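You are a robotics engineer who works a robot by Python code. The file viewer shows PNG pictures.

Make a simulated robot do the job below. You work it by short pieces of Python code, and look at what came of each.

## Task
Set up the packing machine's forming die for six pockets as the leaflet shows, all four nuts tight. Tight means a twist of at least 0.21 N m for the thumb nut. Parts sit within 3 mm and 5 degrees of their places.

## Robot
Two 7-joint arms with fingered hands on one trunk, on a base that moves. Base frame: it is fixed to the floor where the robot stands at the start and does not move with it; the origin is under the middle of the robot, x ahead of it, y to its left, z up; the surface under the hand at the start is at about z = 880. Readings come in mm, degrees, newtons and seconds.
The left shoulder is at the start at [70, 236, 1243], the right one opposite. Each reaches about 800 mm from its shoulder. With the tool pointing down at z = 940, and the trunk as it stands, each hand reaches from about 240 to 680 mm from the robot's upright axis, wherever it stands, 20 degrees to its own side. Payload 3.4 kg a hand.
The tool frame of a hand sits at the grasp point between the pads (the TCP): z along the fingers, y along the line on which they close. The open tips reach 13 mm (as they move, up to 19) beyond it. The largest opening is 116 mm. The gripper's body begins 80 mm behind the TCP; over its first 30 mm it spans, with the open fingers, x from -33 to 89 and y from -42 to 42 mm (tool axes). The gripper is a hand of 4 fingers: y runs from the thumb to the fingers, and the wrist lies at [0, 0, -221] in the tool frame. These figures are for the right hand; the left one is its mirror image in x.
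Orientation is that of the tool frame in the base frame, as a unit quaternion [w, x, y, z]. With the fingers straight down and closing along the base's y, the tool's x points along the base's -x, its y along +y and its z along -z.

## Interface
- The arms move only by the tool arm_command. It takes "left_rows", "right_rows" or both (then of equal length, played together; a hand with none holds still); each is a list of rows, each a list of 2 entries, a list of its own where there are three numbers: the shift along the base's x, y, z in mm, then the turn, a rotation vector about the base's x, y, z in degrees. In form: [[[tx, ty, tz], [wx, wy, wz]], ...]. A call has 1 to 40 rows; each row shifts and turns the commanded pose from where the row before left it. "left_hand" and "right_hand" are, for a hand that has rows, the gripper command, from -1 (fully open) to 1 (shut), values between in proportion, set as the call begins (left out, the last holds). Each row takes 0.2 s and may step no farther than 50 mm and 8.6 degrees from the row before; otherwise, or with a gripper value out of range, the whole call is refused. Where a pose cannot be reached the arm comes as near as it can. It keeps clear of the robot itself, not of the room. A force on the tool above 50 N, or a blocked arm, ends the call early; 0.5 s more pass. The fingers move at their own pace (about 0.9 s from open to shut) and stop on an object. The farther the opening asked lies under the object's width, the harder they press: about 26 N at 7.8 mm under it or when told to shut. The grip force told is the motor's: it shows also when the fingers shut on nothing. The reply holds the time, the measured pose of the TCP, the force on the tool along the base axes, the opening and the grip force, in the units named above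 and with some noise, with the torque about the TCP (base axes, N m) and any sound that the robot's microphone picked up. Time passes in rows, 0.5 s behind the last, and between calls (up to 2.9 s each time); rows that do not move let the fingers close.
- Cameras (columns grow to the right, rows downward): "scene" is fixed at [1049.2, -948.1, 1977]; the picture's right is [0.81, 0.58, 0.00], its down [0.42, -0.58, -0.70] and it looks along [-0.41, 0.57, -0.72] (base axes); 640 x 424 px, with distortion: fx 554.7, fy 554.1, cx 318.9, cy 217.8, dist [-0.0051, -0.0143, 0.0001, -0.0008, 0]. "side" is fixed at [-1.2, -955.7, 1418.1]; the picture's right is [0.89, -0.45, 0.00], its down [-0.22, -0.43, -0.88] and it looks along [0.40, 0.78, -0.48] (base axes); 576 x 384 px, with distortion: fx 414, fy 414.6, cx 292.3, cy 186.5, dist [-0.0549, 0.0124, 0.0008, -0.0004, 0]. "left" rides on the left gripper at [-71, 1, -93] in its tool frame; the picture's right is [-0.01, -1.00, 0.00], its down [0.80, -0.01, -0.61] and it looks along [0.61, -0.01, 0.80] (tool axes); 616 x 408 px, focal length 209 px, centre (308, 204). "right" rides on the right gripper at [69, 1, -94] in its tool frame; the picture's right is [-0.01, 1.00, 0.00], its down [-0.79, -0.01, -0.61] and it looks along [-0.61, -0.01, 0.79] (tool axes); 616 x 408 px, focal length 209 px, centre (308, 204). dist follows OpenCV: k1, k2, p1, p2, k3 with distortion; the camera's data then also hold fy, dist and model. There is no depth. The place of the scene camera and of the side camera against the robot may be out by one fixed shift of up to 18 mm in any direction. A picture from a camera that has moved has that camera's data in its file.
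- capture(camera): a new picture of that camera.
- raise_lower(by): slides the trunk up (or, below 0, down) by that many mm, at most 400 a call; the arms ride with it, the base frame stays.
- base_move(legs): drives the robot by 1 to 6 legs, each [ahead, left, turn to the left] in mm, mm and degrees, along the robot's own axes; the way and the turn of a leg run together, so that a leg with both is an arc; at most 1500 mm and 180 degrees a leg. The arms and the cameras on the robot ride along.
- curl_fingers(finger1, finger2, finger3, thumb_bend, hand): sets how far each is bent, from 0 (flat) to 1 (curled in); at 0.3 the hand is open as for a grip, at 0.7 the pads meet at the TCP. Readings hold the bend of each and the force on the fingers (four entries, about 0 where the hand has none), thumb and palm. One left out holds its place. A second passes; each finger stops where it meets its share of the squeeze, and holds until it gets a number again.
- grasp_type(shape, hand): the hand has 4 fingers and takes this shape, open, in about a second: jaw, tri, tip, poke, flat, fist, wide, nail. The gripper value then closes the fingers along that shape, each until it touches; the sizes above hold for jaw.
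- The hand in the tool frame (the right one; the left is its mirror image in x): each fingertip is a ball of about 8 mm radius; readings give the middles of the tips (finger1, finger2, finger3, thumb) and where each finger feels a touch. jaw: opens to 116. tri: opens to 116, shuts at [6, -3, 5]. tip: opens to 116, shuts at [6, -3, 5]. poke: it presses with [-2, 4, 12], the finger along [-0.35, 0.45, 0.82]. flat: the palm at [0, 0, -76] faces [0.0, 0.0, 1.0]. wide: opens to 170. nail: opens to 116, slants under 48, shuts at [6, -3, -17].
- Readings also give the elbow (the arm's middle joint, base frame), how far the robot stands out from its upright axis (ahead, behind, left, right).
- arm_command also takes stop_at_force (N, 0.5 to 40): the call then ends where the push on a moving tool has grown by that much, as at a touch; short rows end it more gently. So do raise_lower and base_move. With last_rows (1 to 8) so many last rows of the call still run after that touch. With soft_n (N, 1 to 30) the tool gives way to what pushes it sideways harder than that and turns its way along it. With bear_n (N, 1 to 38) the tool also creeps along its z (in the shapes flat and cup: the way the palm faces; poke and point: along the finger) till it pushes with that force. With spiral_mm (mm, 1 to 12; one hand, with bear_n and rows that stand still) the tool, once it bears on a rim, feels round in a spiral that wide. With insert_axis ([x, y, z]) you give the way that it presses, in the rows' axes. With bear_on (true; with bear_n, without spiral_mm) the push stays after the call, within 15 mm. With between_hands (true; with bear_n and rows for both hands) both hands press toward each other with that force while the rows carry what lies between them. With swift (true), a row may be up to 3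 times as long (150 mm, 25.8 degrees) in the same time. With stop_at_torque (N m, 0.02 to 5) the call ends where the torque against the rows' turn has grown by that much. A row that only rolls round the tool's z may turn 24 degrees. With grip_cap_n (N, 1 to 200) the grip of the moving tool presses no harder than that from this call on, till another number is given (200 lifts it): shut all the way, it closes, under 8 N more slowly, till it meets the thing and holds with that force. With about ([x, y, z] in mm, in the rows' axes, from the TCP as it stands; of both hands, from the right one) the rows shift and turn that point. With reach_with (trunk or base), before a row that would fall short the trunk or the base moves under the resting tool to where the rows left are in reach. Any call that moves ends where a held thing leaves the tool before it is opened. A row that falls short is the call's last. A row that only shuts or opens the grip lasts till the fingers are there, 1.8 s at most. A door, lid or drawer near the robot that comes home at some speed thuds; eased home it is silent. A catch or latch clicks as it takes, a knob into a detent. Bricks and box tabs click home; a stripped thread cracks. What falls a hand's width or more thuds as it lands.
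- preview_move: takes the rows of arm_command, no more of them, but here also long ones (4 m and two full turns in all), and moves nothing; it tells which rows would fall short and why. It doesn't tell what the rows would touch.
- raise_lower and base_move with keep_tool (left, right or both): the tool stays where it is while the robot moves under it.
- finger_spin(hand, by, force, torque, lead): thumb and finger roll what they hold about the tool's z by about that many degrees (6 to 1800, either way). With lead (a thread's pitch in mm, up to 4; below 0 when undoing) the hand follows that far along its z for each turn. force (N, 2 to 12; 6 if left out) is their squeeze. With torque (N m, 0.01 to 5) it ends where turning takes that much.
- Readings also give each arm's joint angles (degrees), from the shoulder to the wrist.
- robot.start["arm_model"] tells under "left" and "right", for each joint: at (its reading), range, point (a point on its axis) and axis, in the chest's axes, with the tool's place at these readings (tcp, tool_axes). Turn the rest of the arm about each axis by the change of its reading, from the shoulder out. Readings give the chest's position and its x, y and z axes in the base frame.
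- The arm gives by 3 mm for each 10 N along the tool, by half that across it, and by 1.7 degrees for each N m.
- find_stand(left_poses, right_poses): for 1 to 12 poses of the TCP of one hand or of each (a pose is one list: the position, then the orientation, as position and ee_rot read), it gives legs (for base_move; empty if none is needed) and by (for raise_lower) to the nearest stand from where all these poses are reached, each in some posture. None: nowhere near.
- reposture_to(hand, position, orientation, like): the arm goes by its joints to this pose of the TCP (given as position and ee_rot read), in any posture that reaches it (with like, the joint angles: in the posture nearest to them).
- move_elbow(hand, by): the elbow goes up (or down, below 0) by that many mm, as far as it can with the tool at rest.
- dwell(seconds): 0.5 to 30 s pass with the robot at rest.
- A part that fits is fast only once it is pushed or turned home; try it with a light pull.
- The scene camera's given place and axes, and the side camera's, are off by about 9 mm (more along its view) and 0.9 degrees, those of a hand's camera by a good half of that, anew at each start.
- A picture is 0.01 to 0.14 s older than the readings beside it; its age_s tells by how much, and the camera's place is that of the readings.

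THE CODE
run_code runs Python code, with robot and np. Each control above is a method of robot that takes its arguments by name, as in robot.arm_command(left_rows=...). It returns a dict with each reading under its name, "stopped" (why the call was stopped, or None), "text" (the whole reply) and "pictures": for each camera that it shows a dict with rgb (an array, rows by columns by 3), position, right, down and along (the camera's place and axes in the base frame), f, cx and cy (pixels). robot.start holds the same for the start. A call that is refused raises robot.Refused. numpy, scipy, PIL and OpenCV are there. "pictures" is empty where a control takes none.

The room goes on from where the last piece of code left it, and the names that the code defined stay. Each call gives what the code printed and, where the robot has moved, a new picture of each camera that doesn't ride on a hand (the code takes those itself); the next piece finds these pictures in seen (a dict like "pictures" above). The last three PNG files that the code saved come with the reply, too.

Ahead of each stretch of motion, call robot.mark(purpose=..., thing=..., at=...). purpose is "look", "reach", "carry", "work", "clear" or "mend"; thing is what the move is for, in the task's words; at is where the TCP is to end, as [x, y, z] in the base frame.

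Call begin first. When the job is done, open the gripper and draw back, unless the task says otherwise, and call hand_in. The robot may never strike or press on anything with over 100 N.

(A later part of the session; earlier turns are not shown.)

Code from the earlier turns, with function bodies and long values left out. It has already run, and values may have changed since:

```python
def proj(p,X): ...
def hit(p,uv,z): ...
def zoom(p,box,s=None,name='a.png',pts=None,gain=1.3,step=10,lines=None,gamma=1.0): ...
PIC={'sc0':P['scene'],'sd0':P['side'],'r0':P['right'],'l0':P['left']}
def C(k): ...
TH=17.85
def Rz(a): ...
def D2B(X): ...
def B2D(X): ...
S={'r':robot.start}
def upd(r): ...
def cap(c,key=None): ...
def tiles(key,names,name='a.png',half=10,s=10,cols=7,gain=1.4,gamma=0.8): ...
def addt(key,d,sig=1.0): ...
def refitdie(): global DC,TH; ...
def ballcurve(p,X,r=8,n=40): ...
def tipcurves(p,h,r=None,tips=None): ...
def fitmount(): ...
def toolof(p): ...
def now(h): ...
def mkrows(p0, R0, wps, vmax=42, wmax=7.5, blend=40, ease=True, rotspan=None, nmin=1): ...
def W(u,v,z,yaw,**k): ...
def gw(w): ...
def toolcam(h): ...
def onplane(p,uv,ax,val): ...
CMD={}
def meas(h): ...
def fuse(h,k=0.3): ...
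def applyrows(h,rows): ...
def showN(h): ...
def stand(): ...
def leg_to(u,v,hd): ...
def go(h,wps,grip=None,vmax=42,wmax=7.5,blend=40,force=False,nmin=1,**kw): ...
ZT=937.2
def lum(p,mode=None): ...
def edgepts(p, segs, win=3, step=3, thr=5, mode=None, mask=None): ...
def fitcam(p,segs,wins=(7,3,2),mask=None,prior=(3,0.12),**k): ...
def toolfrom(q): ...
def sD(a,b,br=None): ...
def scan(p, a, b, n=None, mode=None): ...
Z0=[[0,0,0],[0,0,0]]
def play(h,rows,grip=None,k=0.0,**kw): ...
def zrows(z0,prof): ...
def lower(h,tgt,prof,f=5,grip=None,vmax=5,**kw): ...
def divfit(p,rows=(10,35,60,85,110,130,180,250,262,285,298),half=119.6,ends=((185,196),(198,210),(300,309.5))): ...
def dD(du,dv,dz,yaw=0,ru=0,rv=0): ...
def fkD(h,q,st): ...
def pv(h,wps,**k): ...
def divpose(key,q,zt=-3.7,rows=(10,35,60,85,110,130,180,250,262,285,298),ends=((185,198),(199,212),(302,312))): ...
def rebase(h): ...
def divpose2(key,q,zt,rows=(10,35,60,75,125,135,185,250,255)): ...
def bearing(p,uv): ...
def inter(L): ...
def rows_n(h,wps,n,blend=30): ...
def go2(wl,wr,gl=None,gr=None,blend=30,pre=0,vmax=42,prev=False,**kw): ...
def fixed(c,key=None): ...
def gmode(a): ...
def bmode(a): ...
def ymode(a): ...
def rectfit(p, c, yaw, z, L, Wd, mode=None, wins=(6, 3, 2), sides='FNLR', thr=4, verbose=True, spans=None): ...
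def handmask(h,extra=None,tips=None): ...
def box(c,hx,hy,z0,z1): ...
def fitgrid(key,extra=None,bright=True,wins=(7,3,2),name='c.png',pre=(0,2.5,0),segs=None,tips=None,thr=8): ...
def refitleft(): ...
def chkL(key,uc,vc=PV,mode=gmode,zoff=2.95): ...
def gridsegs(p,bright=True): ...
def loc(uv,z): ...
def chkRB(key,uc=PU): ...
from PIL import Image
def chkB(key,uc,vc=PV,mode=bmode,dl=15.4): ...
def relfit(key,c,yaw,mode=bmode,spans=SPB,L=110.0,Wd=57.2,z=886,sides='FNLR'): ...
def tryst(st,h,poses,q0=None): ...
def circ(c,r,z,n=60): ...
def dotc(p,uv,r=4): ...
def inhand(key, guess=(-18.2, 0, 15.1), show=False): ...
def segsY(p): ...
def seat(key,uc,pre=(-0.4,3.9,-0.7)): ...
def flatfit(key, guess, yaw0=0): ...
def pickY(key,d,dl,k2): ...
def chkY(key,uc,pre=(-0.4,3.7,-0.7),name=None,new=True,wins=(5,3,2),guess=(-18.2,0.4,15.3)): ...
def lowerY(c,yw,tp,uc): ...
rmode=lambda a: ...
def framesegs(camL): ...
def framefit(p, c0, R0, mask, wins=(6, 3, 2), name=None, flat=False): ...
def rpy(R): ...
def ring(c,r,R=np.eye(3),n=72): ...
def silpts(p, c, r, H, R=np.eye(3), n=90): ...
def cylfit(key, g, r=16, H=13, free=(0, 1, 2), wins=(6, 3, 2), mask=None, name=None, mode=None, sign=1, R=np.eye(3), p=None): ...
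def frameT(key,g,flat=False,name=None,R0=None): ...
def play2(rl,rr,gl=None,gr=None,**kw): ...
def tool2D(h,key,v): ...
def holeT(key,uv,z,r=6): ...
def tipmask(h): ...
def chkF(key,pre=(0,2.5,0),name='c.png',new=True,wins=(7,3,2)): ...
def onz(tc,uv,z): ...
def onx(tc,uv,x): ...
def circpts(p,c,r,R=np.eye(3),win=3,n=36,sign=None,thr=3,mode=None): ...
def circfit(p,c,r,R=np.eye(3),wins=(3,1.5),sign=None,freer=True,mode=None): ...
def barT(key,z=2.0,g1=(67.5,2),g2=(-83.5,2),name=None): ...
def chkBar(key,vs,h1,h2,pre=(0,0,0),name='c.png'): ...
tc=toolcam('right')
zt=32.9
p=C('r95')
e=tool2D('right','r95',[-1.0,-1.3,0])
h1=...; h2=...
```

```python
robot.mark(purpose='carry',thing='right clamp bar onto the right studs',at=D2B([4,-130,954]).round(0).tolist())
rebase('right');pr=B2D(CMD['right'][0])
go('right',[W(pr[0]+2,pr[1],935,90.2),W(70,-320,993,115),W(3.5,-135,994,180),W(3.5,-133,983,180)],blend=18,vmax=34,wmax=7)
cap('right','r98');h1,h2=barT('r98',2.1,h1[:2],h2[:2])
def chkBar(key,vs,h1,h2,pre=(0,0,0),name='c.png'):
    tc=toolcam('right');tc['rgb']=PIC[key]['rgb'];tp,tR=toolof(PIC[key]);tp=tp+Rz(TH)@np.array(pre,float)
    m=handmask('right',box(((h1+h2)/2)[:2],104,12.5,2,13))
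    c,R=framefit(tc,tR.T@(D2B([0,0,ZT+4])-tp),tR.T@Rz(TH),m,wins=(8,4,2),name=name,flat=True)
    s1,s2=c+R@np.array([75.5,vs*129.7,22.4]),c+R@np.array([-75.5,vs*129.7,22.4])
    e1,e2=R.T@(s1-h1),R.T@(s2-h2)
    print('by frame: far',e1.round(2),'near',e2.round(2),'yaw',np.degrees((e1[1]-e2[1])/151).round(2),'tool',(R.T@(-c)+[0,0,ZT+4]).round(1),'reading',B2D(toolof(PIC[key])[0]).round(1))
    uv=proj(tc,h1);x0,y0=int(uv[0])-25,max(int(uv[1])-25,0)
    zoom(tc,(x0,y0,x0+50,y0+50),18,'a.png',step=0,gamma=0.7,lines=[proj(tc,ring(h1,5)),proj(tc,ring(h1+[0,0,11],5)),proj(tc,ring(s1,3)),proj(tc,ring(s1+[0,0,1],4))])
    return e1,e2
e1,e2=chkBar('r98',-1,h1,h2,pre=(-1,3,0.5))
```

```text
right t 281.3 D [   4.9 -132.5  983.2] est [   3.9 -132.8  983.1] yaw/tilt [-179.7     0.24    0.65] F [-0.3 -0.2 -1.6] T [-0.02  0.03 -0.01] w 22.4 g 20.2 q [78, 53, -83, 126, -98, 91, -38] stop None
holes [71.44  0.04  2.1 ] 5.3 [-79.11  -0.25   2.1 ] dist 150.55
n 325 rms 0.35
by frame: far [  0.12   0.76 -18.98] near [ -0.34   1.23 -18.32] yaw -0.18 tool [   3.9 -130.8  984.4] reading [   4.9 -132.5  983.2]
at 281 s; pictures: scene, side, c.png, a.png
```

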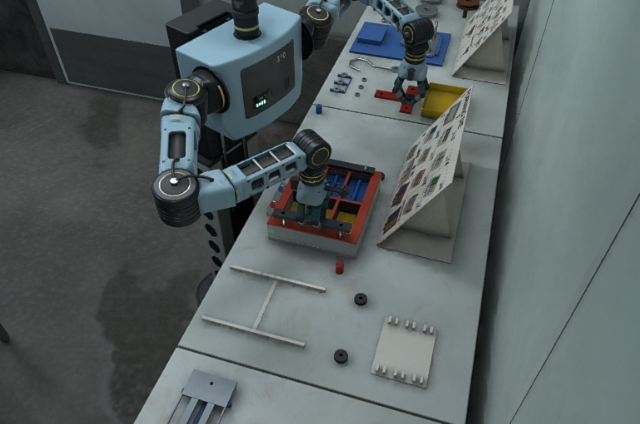

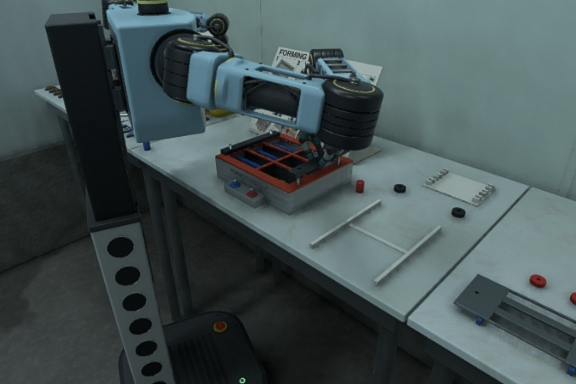

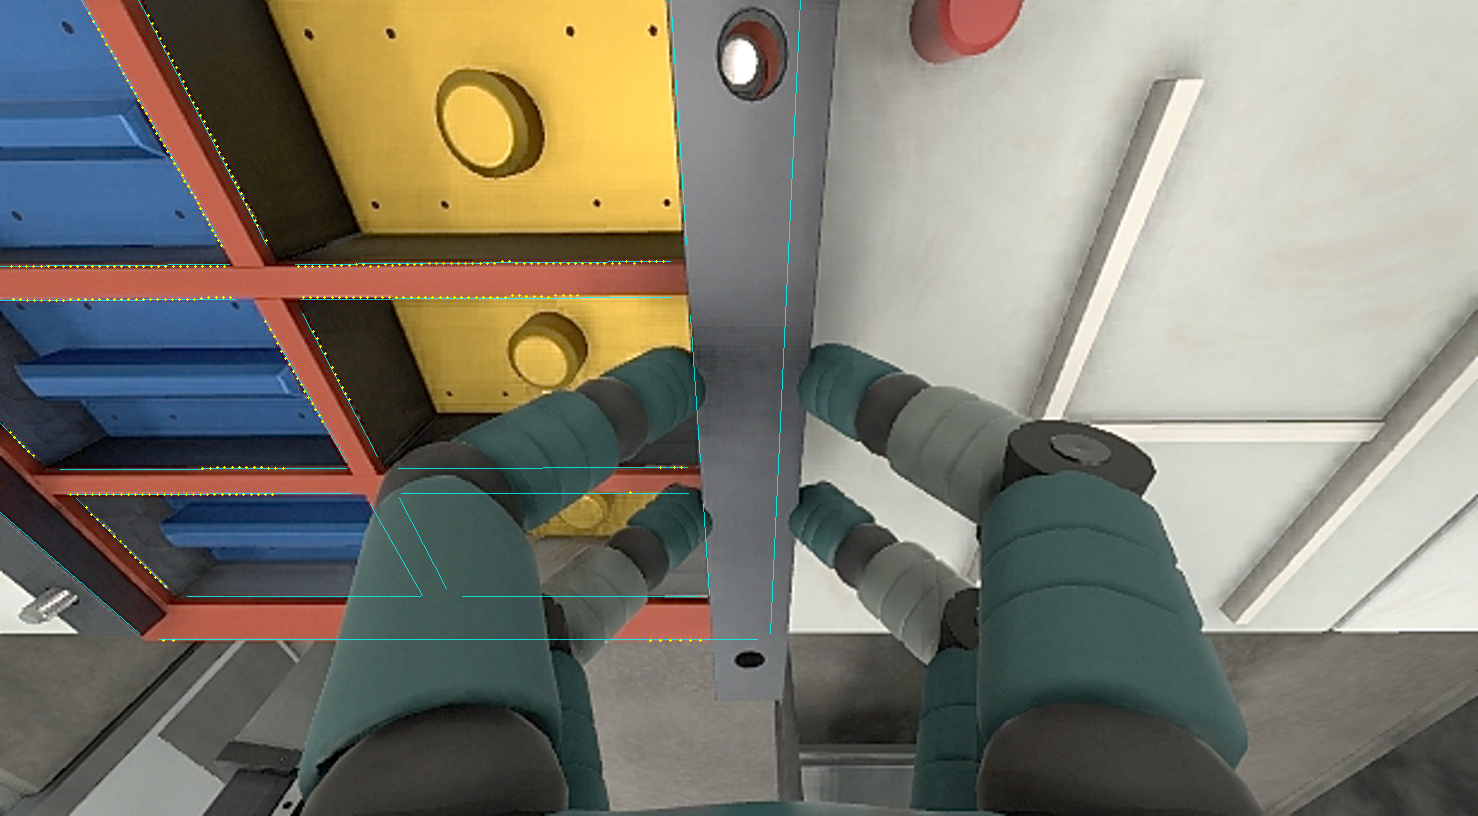

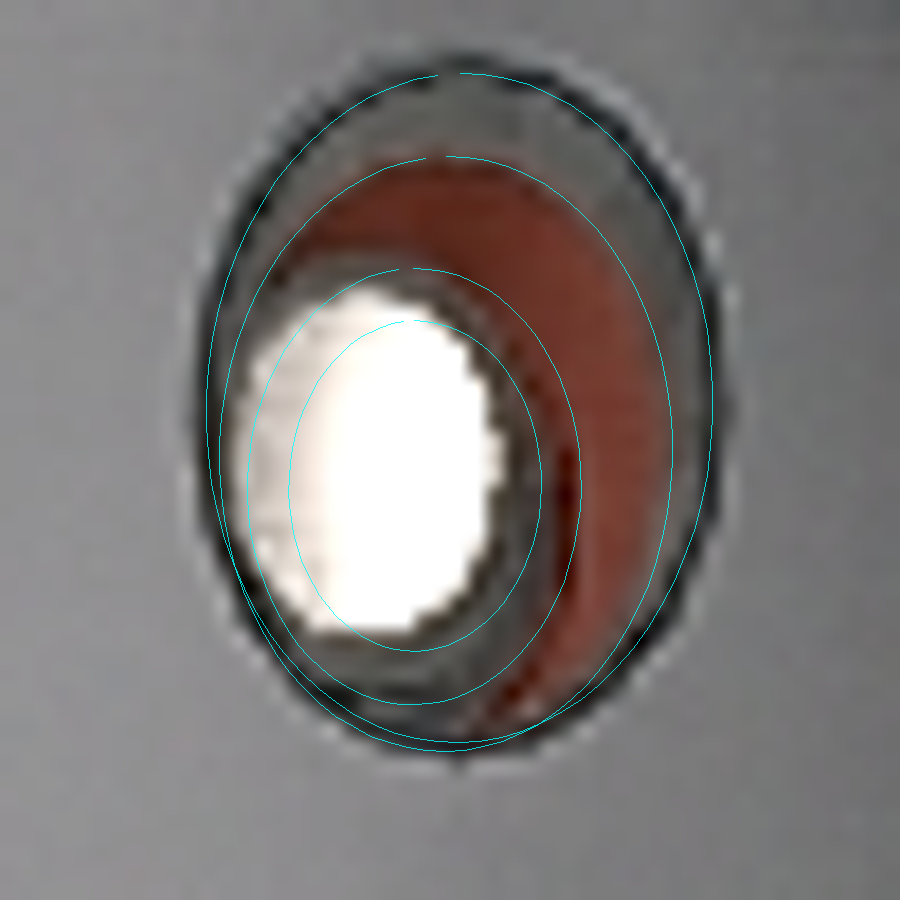

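```python
play('right',[dD(0.3,2.1,-2,-0.15,-0.5,0.2),dD(0,0,-2.3)])
cap('right','r99');h1,h2=barT('r99',2.1,h1[:2],h2[:2])
e1,e2=chkBar('r99',-1,h1,h2,pre=(-1,2,0.8),name=None)
```

```text
right t 282.1 D [   6.8 -130.6  981. ] est [   4.2 -130.7  978.8] yaw/tilt [179.83  -0.24   0.  ] F [ 0.4 -0.  -2.6] T [-0.03 -0.   -0.01] w 22.4 g 19.8 q [77, 52, -84, 125, -99, 92, -37] stop None
holes [71.44 -0.04  2.1 ] 5.29 [-79.28  -0.24   2.1 ] dist 150.72
n 284 rms 0.34
by frame: far [ -1.17  -0.29 -14.13] near [ -1.45  -1.26 -14.43] yaw 0.37 tool [   5.2 -129.1  980. ] reading [   6.8 -130.6  981. ]
at 282 s; pictures: scene, side, a.png
```

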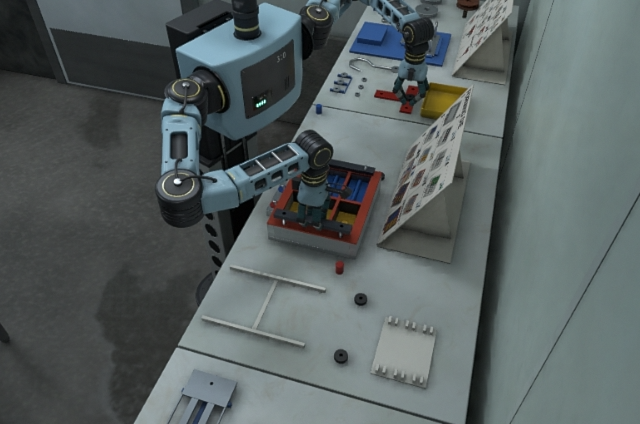

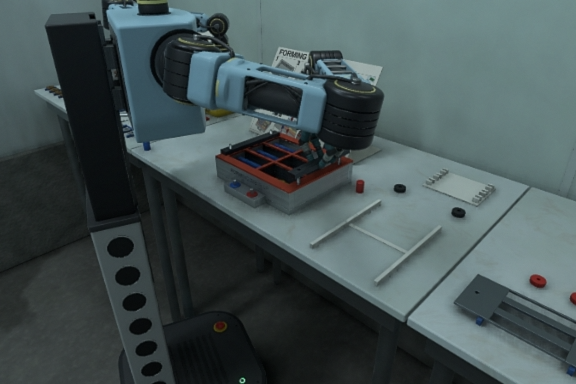

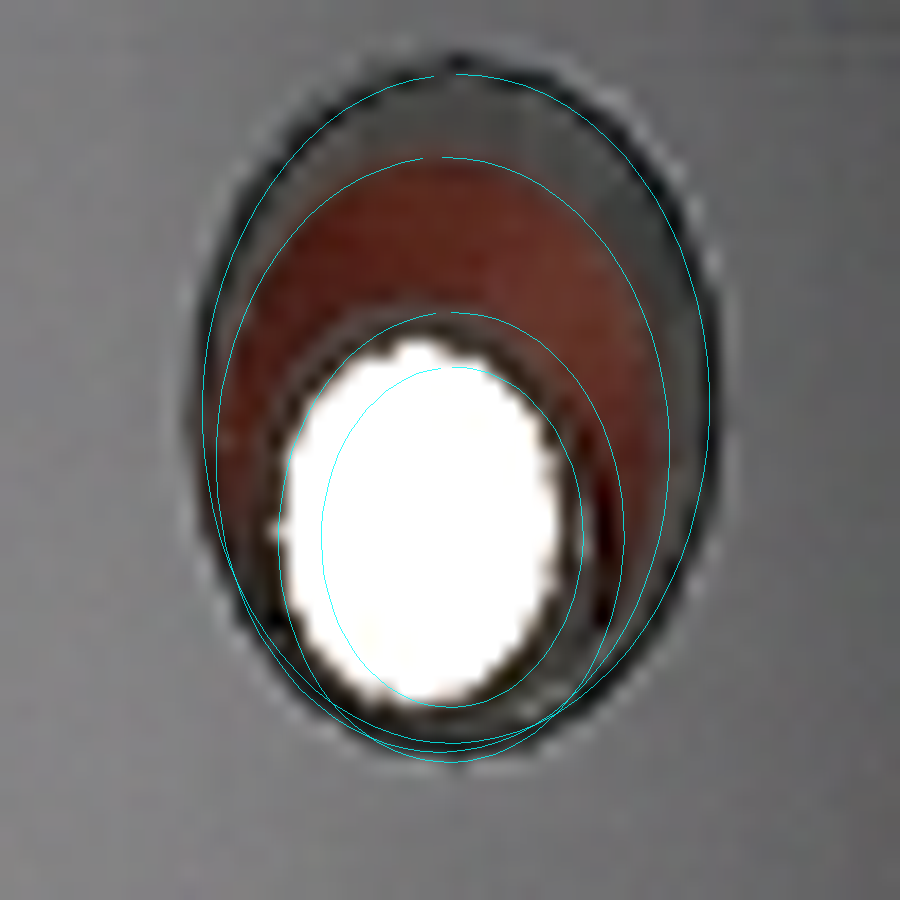

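```python
play('right',[dD(-0.8,0.05,-1.0,0.2)]+zrows(979,[(973,1.0),(957,3.3),(953.6,1.2)]),stop_at_force=3.5)
cap('right','r100');
e1,e2=chkBar('r100',-1,h1,h2,pre=(-1,2,0.5))
print(S['r']['left_finger forces'])
```

```text
right t 285.2 D [   6.5 -131.4  956.3] est [   3.4 -130.7  952.4] yaw/tilt [179.76  -0.27  -0.1 ] F [-0.2  0.3  1.7] T [-0.02 -0.    0.05] w 23.0 g 20.7 q [75, 52, -86, 124, -102, 89, -37] stop None
n 298 rms 0.52
by frame: far [-0.22  1.07  9.58] near [-0.5  -0.13  9.99] yaw 0.45 tool [   4.3 -130.3  955.9] reading [   6.5 -131.4  956.3]
[6.7, 0.0, 0.0, 0.1, 6.3, 0.1]
at 285 s; pictures: scene, side, c.png, a.png
```

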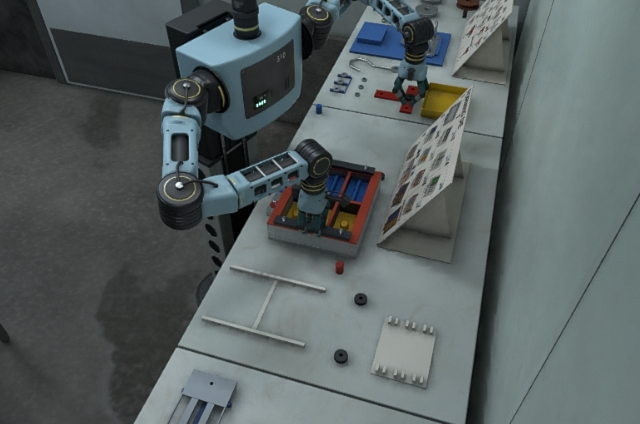

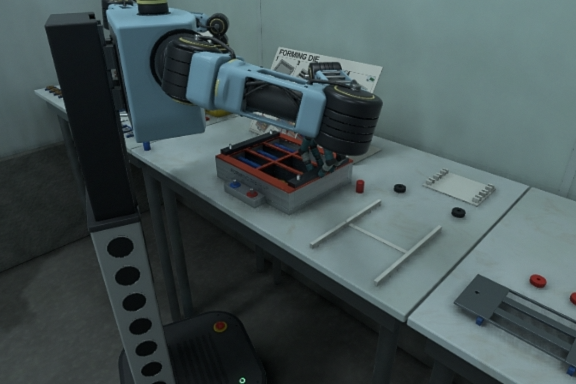

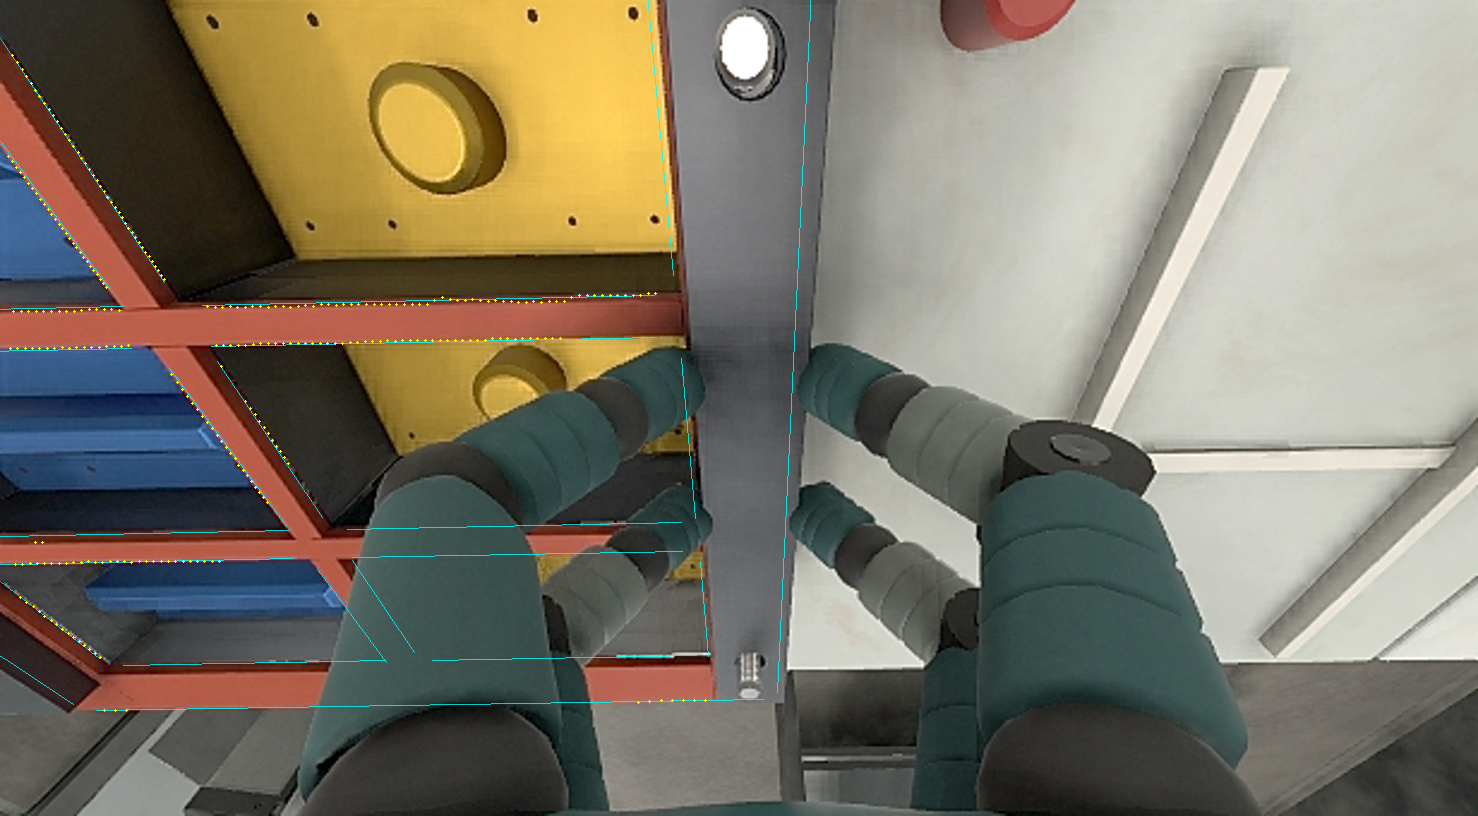

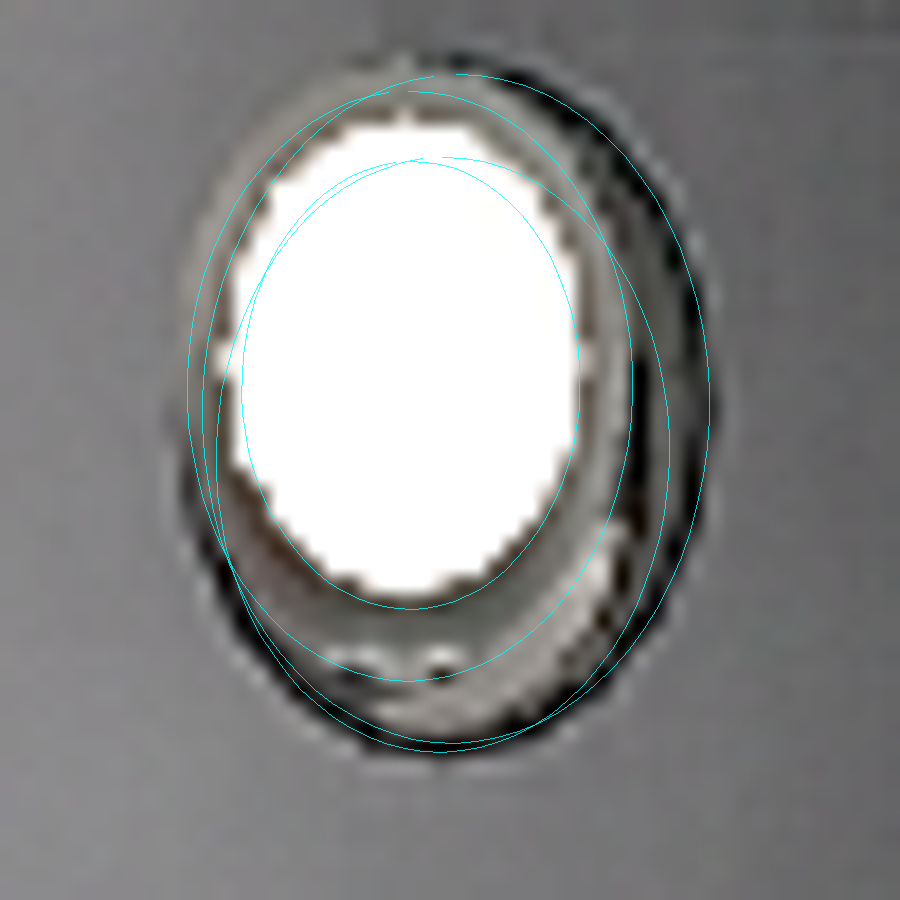

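```python
SB=(-405,0,0,1240)
def nutW(h,u,v,z,yaw,off=18.5):
    d=np.array([np.cos(np.radians(yaw)),np.sin(np.radians(yaw))])*(1 if h=='left' else -1)
    return (u-off*d[0],v-off*d[1],z,yaw)
qr=np.array(S['r']['right_joint angles']);ql=np.array(S['r']['left_joint angles'])
for o in tryst(stand(),'right',[('n1_%d'%y,nutW('right',164,-263,893,y)) for y in(180,225,270)],qr): print(o)
for nm,(u,v) in dict(NR=(-75.5,-130),FR=(75.5,-130),n2=(161,-425)).items():
    for o in tryst(SB,'right',[(nm+'_%d'%y,nutW('right',u,v,970 if nm!='n2' else 893,y)) for y in(180,250,320,110,40)],qr): print(o)
for nm,(u,v) in dict(FL=(75.5,130),NL=(-75.5,130),n3=(106,184)).items():
    for o in tryst(SB,'left',[(nm+'_%d'%y,nutW('left',u,v,970 if nm!='n3' else 893,y)) for y in(70,135,0,-70,-140)],ql): print(o)
```

```text
('n1_180', np.float64(0.0), [73, 37, -86, 72, -101, 80, -75])
('n1_225', np.float64(0.0), [75, 36, -88, 68, -99, 79, -123])
('n1_270', np.float64(6.7), [83, 34, -102, 65, -90, 72, -167])
('NR_180', np.float64(0.0), [73, 51, -85, 136, -103, 92, -5])
('NR_250', np.float64(0.0), [86, 54, -96, 135, -99, 85, -79])
('NR_320', np.float64(0.0), [116, 43, -127, 130, -86, 65, -150])
('NR_110', np.float64(0.0), [133, 23, -140, 132, -73, 45, 63])
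('NR_40', np.float64(0.0), [133, 23, -142, 128, -70, 45, 128])
('FR_180', np.float64(0.0), [77, 39, -83, 101, -100, 91, -28])
('FR_250', np.float64(0.0), [82, 40, -88, 99, -97, 87, -101])
('FR_320', np.float64(15.6), [95, 36, -105, 96, -90, 78, -167])
('FR_110', np.float64(0.0), [72, 33, -76, 96, -105, 95, 41])
('FR_40', np.float64(0.0), [65, 29, -65, 91, -112, 101, 105])
('n2_180', np.float64(0.0), [71, 52, -83, 59, -96, 78, -83])
('n2_250', np.float64(0.0), [74, 48, -87, 49, -92, 76, -159])
('n2_320', np.float64(0.0), [92, 34, -142, 37, -45, 64, 121])
('n2_110', np.float64(0.0), [96, 43, -132, 56, -63, 62, -15])
('n2_40', np.float64(0.0), [93, 35, -137, 43, -52, 64, 48])
('FL_70', np.float64(0.0), [80, 34, -86, 96, -99, 89, 42])
('FL_135', np.float64(0.0), [73, 32, -76, 91, -104, 95, 102])
('FL_0', np.float64(0.0), [77, 38, -83, 101, -100, 91, -28])
('FL_-70', np.float64(0.0), [81, 40, -87, 99, -97, 88, -102])
('FL_-140', np.float64(15.6), [95, 36, -105, 96, -90, 78, -167])
('NL_70', np.float64(0.0), [75, 46, -86, 132, -102, 92, 65])
('NL_135', np.float64(0.0), [68, 45, -78, 128, -105, 96, 126])
('NL_0', np.float64(0.0), [74, 51, -86, 136, -103, 92, -5])
('NL_-70', np.float64(0.0), [86, 54, -97, 135, -99, 84, -79])
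('NL_-140', np.float64(0.0), [118, 43, -128, 130, -85, 63, -150])
('n3_70', np.float64(0.0), [72, 37, -88, 86, -103, 81, 30])
('n3_135', np.float64(0.0), [68, 34, -80, 80, -108, 84, 90])
('n3_0', np.float64(0.0), [72, 41, -89, 91, -103, 80, -40])
('n3_-70', np.float64(0.0), [81, 41, -100, 87, -96, 74, -113])
('n3_-140', np.float64(3.4), [107, 24, -142, 80, -60, 52, 167])
at 285 s; pictures: none, as the robot has not moved
```

```python
robot.mark(purpose='clear',thing='right clamp bar',at=D2B([4,-131,977]).round(0).tolist())
play('right',[Z0,Z0,dD(0,0,8),dD(0,0,15)],grip=gw(42))
rebase('right');rebase('left')
t=nutW('right',163.7,-263.3,893,225,19);print(t)
robot.mark(purpose='reach',thing='second thumb nut',at=D2B(t[:3]).round(0).tolist())
go2([W(125,300,1008,100),W(110,200,1010,112)],[W(12,-140,995,182),W(135,-255,985,220),W(t[0],t[1],955,225),W(t[0],t[1],922,225)],blend=22)
cap('right','r101');Image.fromarray(np.clip((PIC['r101']['rgb']/255.)**0.7*300,0,255).astype(np.uint8)).resize((1232,816)).save('b.png')
xr=cylfit('r101',(19,0,30),r=15.32,H=9.8,free=(0,1,2),name='a.png',wins=(9,4,2),mask=tipmask('right'))
cap('left','l101');xl=cylfit('l101',(-16.8,0.1,2.1),r=15.32,H=9.8,free=(0,1,2),mask=tipmask('left'),name='c.png');print(S['r']['left_finger forces'])
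```

```text
right t 287.2 D [   5.3 -131.4  976. ] est [   3.4 -130.7  975.4] yaw/tilt [-179.78   -0.21   -0.22] F [0.2 0.3 1. ] T [-0.01 -0.02  0.  ] w 42.4 g 0.0 q [76, 52, -84, 125, -99, 91, -37] stop None
(np.float64(150.2649711574556), np.float64(-276.7350288425444), 893, 225)
left t 289.7 D [ 108.1  198.7 1009.2] est [ 109.4  199.6 1009.8] yaw/tilt [112.15   0.03   0.09] F [ 0.4 -0.7 -1.9] T [0.   0.01 0.  ] w 22.8 g 5.9 q [75, 62, -76, 131, -95, 95, 111] stop None
right t 289.7 D [ 150.2 -275.1  924.3] est [ 150.3 -276.2  922.7] yaw/tilt [-135.03    0.26    0.41] F [-1.1  0.4  0.5] T [0.02 0.03 0.01] w 42.4 g 0.0 q [76, 39, -85, 74, -99, 83, -121] stop None
cyl [20.28  1.31 31.69 15.32  9.8 ] n 90 med 0.15
cyl [-16.08  -0.47   1.38  15.32   9.8 ] n 55 med 0.12
[6.1, 0.1, 0.0, 0.1, 5.7, 0.0]
at 290 s; pictures: scene, side, b.png, a.png, c.png
```

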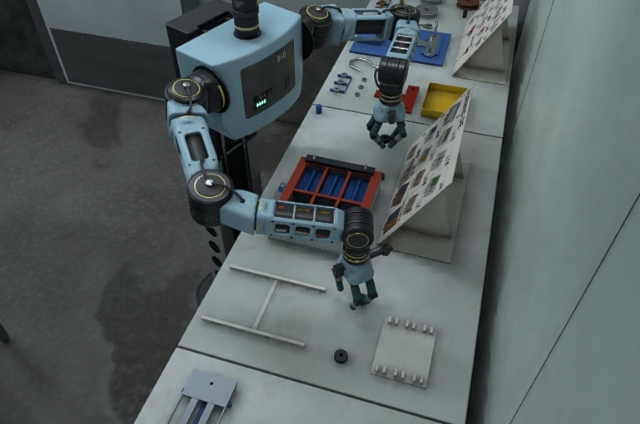

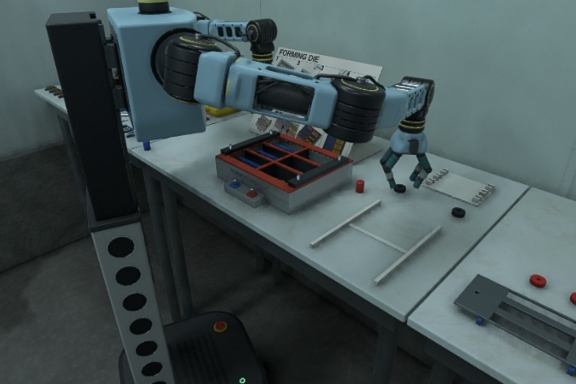

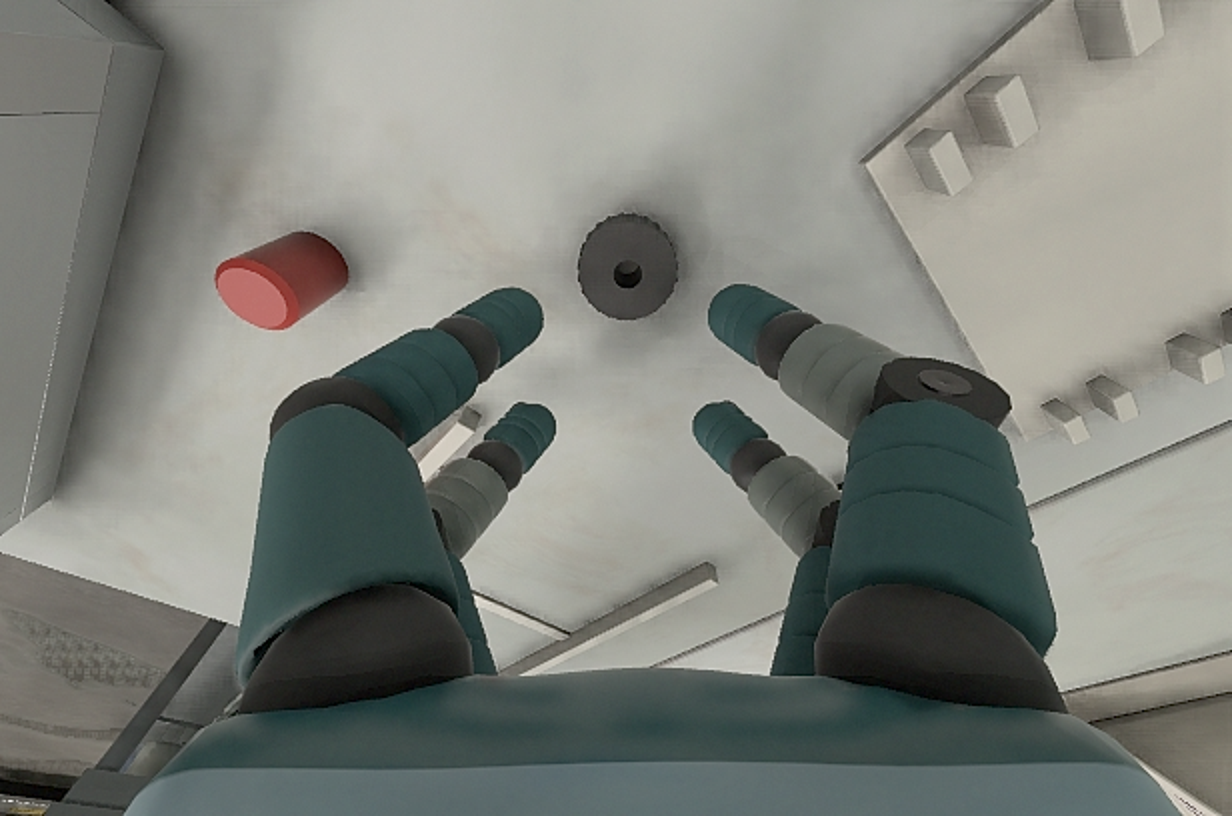

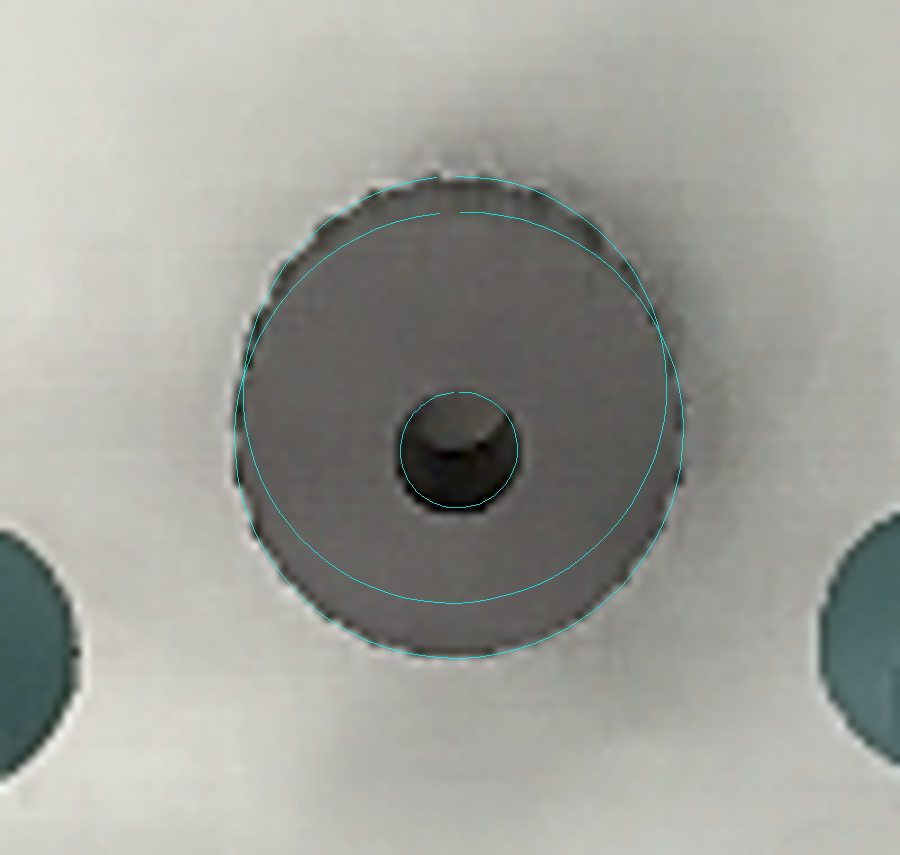

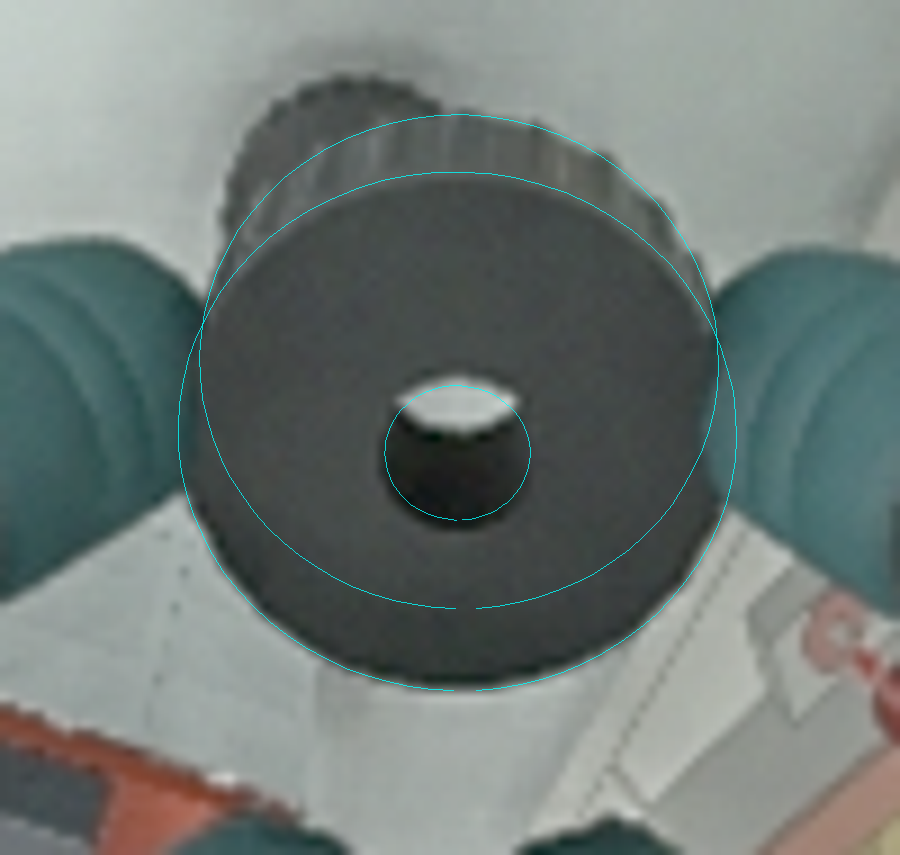

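```python
def pickN(h,key,x,k2,x0):
    e=tool2D(h,key,[x[0]-x0,x[1],x[2]-1.0]);print('move',e.round(2))
    play(h,[dD(e[0],e[1],-4),dD(0,0,(e[2]+4)*0.45),dD(0,0,(e[2]+4)*0.37),dD(0,0,(e[2]+4)*0.18)])
    cap(h,k2);x=cylfit(k2,(x0,0,1),r=15.32,H=9.8,free=(0,1,2),mask=tipmask(h),name='a.png')
    if abs(x[0]-x0)<1.3 and abs(x[1])<3 and -0.7<x[2]<2.4:
        play(h,[Z0,Z0],grip=gw(8),grip_cap_n=13);print(S['r'][h+'_finger forces'],S['r'][h+'_fingertips']);cap(h,k2+'g')
        return cylfit(k2+'g',(x[0],0,x[2]),r=15.32,H=9.8,free=(0,1,2),mask=tipmask(h),name='a.png')
xr=pickN('right','r101',xr,'r102',19.0)
```

```text
move [  1.97   0.2  -30.68]
right t 290.9 D [ 152.5 -275.7  892.9] est [ 152.2 -276.   892. ] yaw/tilt [-135.12    0.07    0.33] F [-0.1 -0.9  1.8] T [0.04 0.05 0.01] w 42.4 g 0.1 q [73, 38, -86, 71, -100, 80, -122] stop None
cyl [19.09  1.11  0.57 15.32  9.8 ] n 89 med 0.14
right t 292.2 D [ 151.8 -274.6  891.8] est [ 152.2 -276.   892. ] yaw/tilt [-135.08    0.28    0.22] F [-0.  -0.3  2.5] T [-0.   -0.04 -0.02] w 21.5 g 13.2 q [73, 38, -86, 71, -100, 79, -122] stop None
[15.5, 0.0, 0.1, 0.0, 13.7, 0.0] [[18.9, 20.2, 3.8], [-18.8, 5.2, 0.3], [-19.1, -6.6, -0.1], [18.7, -18.1, 3.4]]
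cyl [19.15  0.62  0.04 15.32  9.8 ] n 58 med 0.13
at 292 s; pictures: scene, side, a.png
```

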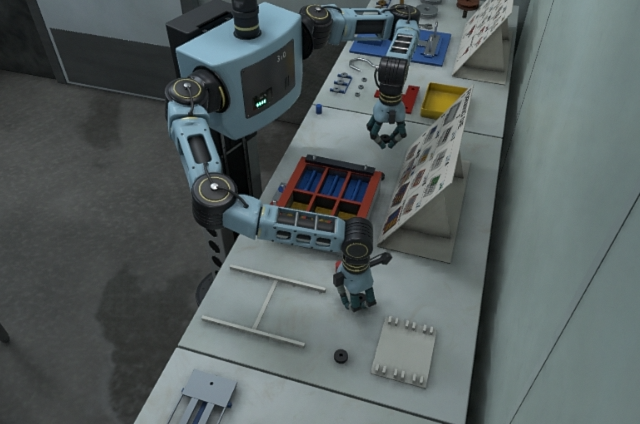

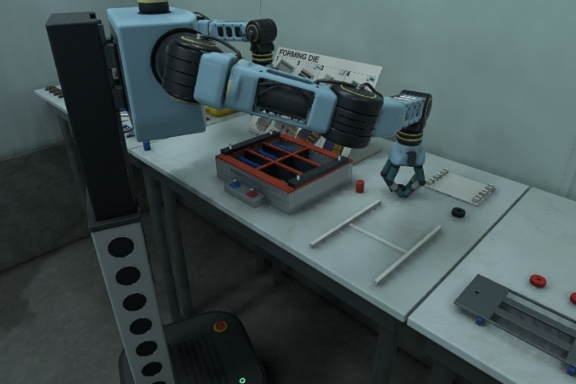

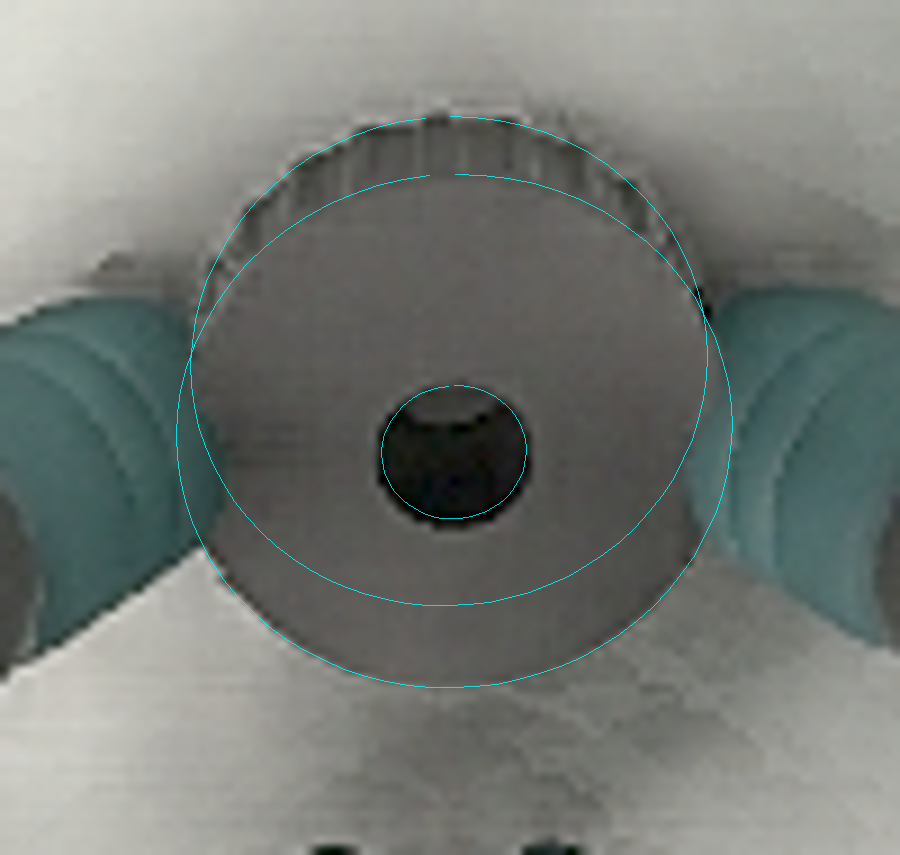

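```python
robot.mark(purpose='carry',thing='thumb nuts to the near left and far right studs',at=D2B([83,-147,978]).round(0).tolist())
pr=B2D(CMD['right'][0])
go2([W(100,165,1026,122)],[W(pr[0],pr[1],940,225),W(85,-195,1028,268)],blend=25)
L=leg_to(-405,0,0);print(L)
r=upd(robot.base_move(legs=[L]));print(r['stopped'],stand())
for h in('left','right'): rebase(h);showN(h)
tl=nutW('left',-75.5,129.7,1027,148,16.1+2.5);tr=nutW('right',75.5,-129.7-2.5,1027,292,19.2);print(tl,tr)
go2([W(*tl)],[W(*tr)])
cap('left','l103');cap('right','r103')
for k,n in(('l103','a.png'),('r103','b.png')): Image.fromarray(np.clip((PIC[k]['rgb']/255.)**0.7*300,0,255).astype(np.uint8)).resize((1232,816)).save(n)
```

```text
left t 294.7 D [  99.7  163.6 1027.7] est [  99.9  164.6 1026.5] yaw/tilt [121.85  -0.29   0.02] F [ 0.9 -0.2 -0.4] T [-0.03 -0.03 -0.01] w 21.9 g 5.6 q [77, 53, -75, 128, -93, 98, 126] stop None
right t 294.7 D [  84.8 -193.6 1028.1] est [  84.9 -194.6 1028. ] yaw/tilt [-92.13   0.11  -0.1 ] F [-0.4  0.  -0.4] T [-0.   -0.01  0.01] w 20.8 g 13.3 q [84, 48, -81, 104, -93, 95, -142] stop None
[-85.8, -158.9, 20.27]
None (np.float64(-404.0404683454643), np.float64(2.585879101414679), np.float64(0.38066882207351327), np.float64(1241.1))
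left t 297.1 D [ -46.6  160.5 1027.5] est [ -46.6  160.5 1027.5] yaw/tilt [142.57  -0.02   0.12] F [-0.3 -0.7 -0.8] T [0.   0.   0.01] w 22.2 g 6.2 q [77, 53, -75, 129, -94, 99, 126] stop None
right t 297.1 D [  66.3 -180.  1027.8] est [  66.3 -180.  1027.8] yaw/tilt [-71.61   0.16  -0.11] F [ 0.3  1.  -0.1] T [-0.01  0.01  0.  ] w 20.8 g 12.9 q [84, 48, -81, 104, -93, 95, -142] stop None
(np.float64(-59.72630541149047), np.float64(119.84350168526238), 1027, 148) (np.float64(82.69244659358552), np.float64(-150.00193000768232), 1027, 292)
left t 298.4 D [ -59.3  118.5 1026.4] est [ -59.6  119.5 1026.8] yaw/tilt [147.97   0.15  -0.15] F [ 0.1  0.6 -0.2] T [-0.01 -0.03  0.  ] w 22.1 g 5.7 q [77, 45, -76, 129, -94, 100, 140] stop None
right t 298.4 D [  85.  -149.1 1026.1] est [  83.4 -149.7 1026.7] yaw/tilt [-68.12  -0.1   -0.11] F [ 0.1 -1.2  0.7] T [ 0.02 -0.02 -0.01] w 20.8 g 12.9 q [84, 40, -82, 98, -94, 96, -145] stop None
at 298 s; pictures: scene, side, a.png, b.png
```

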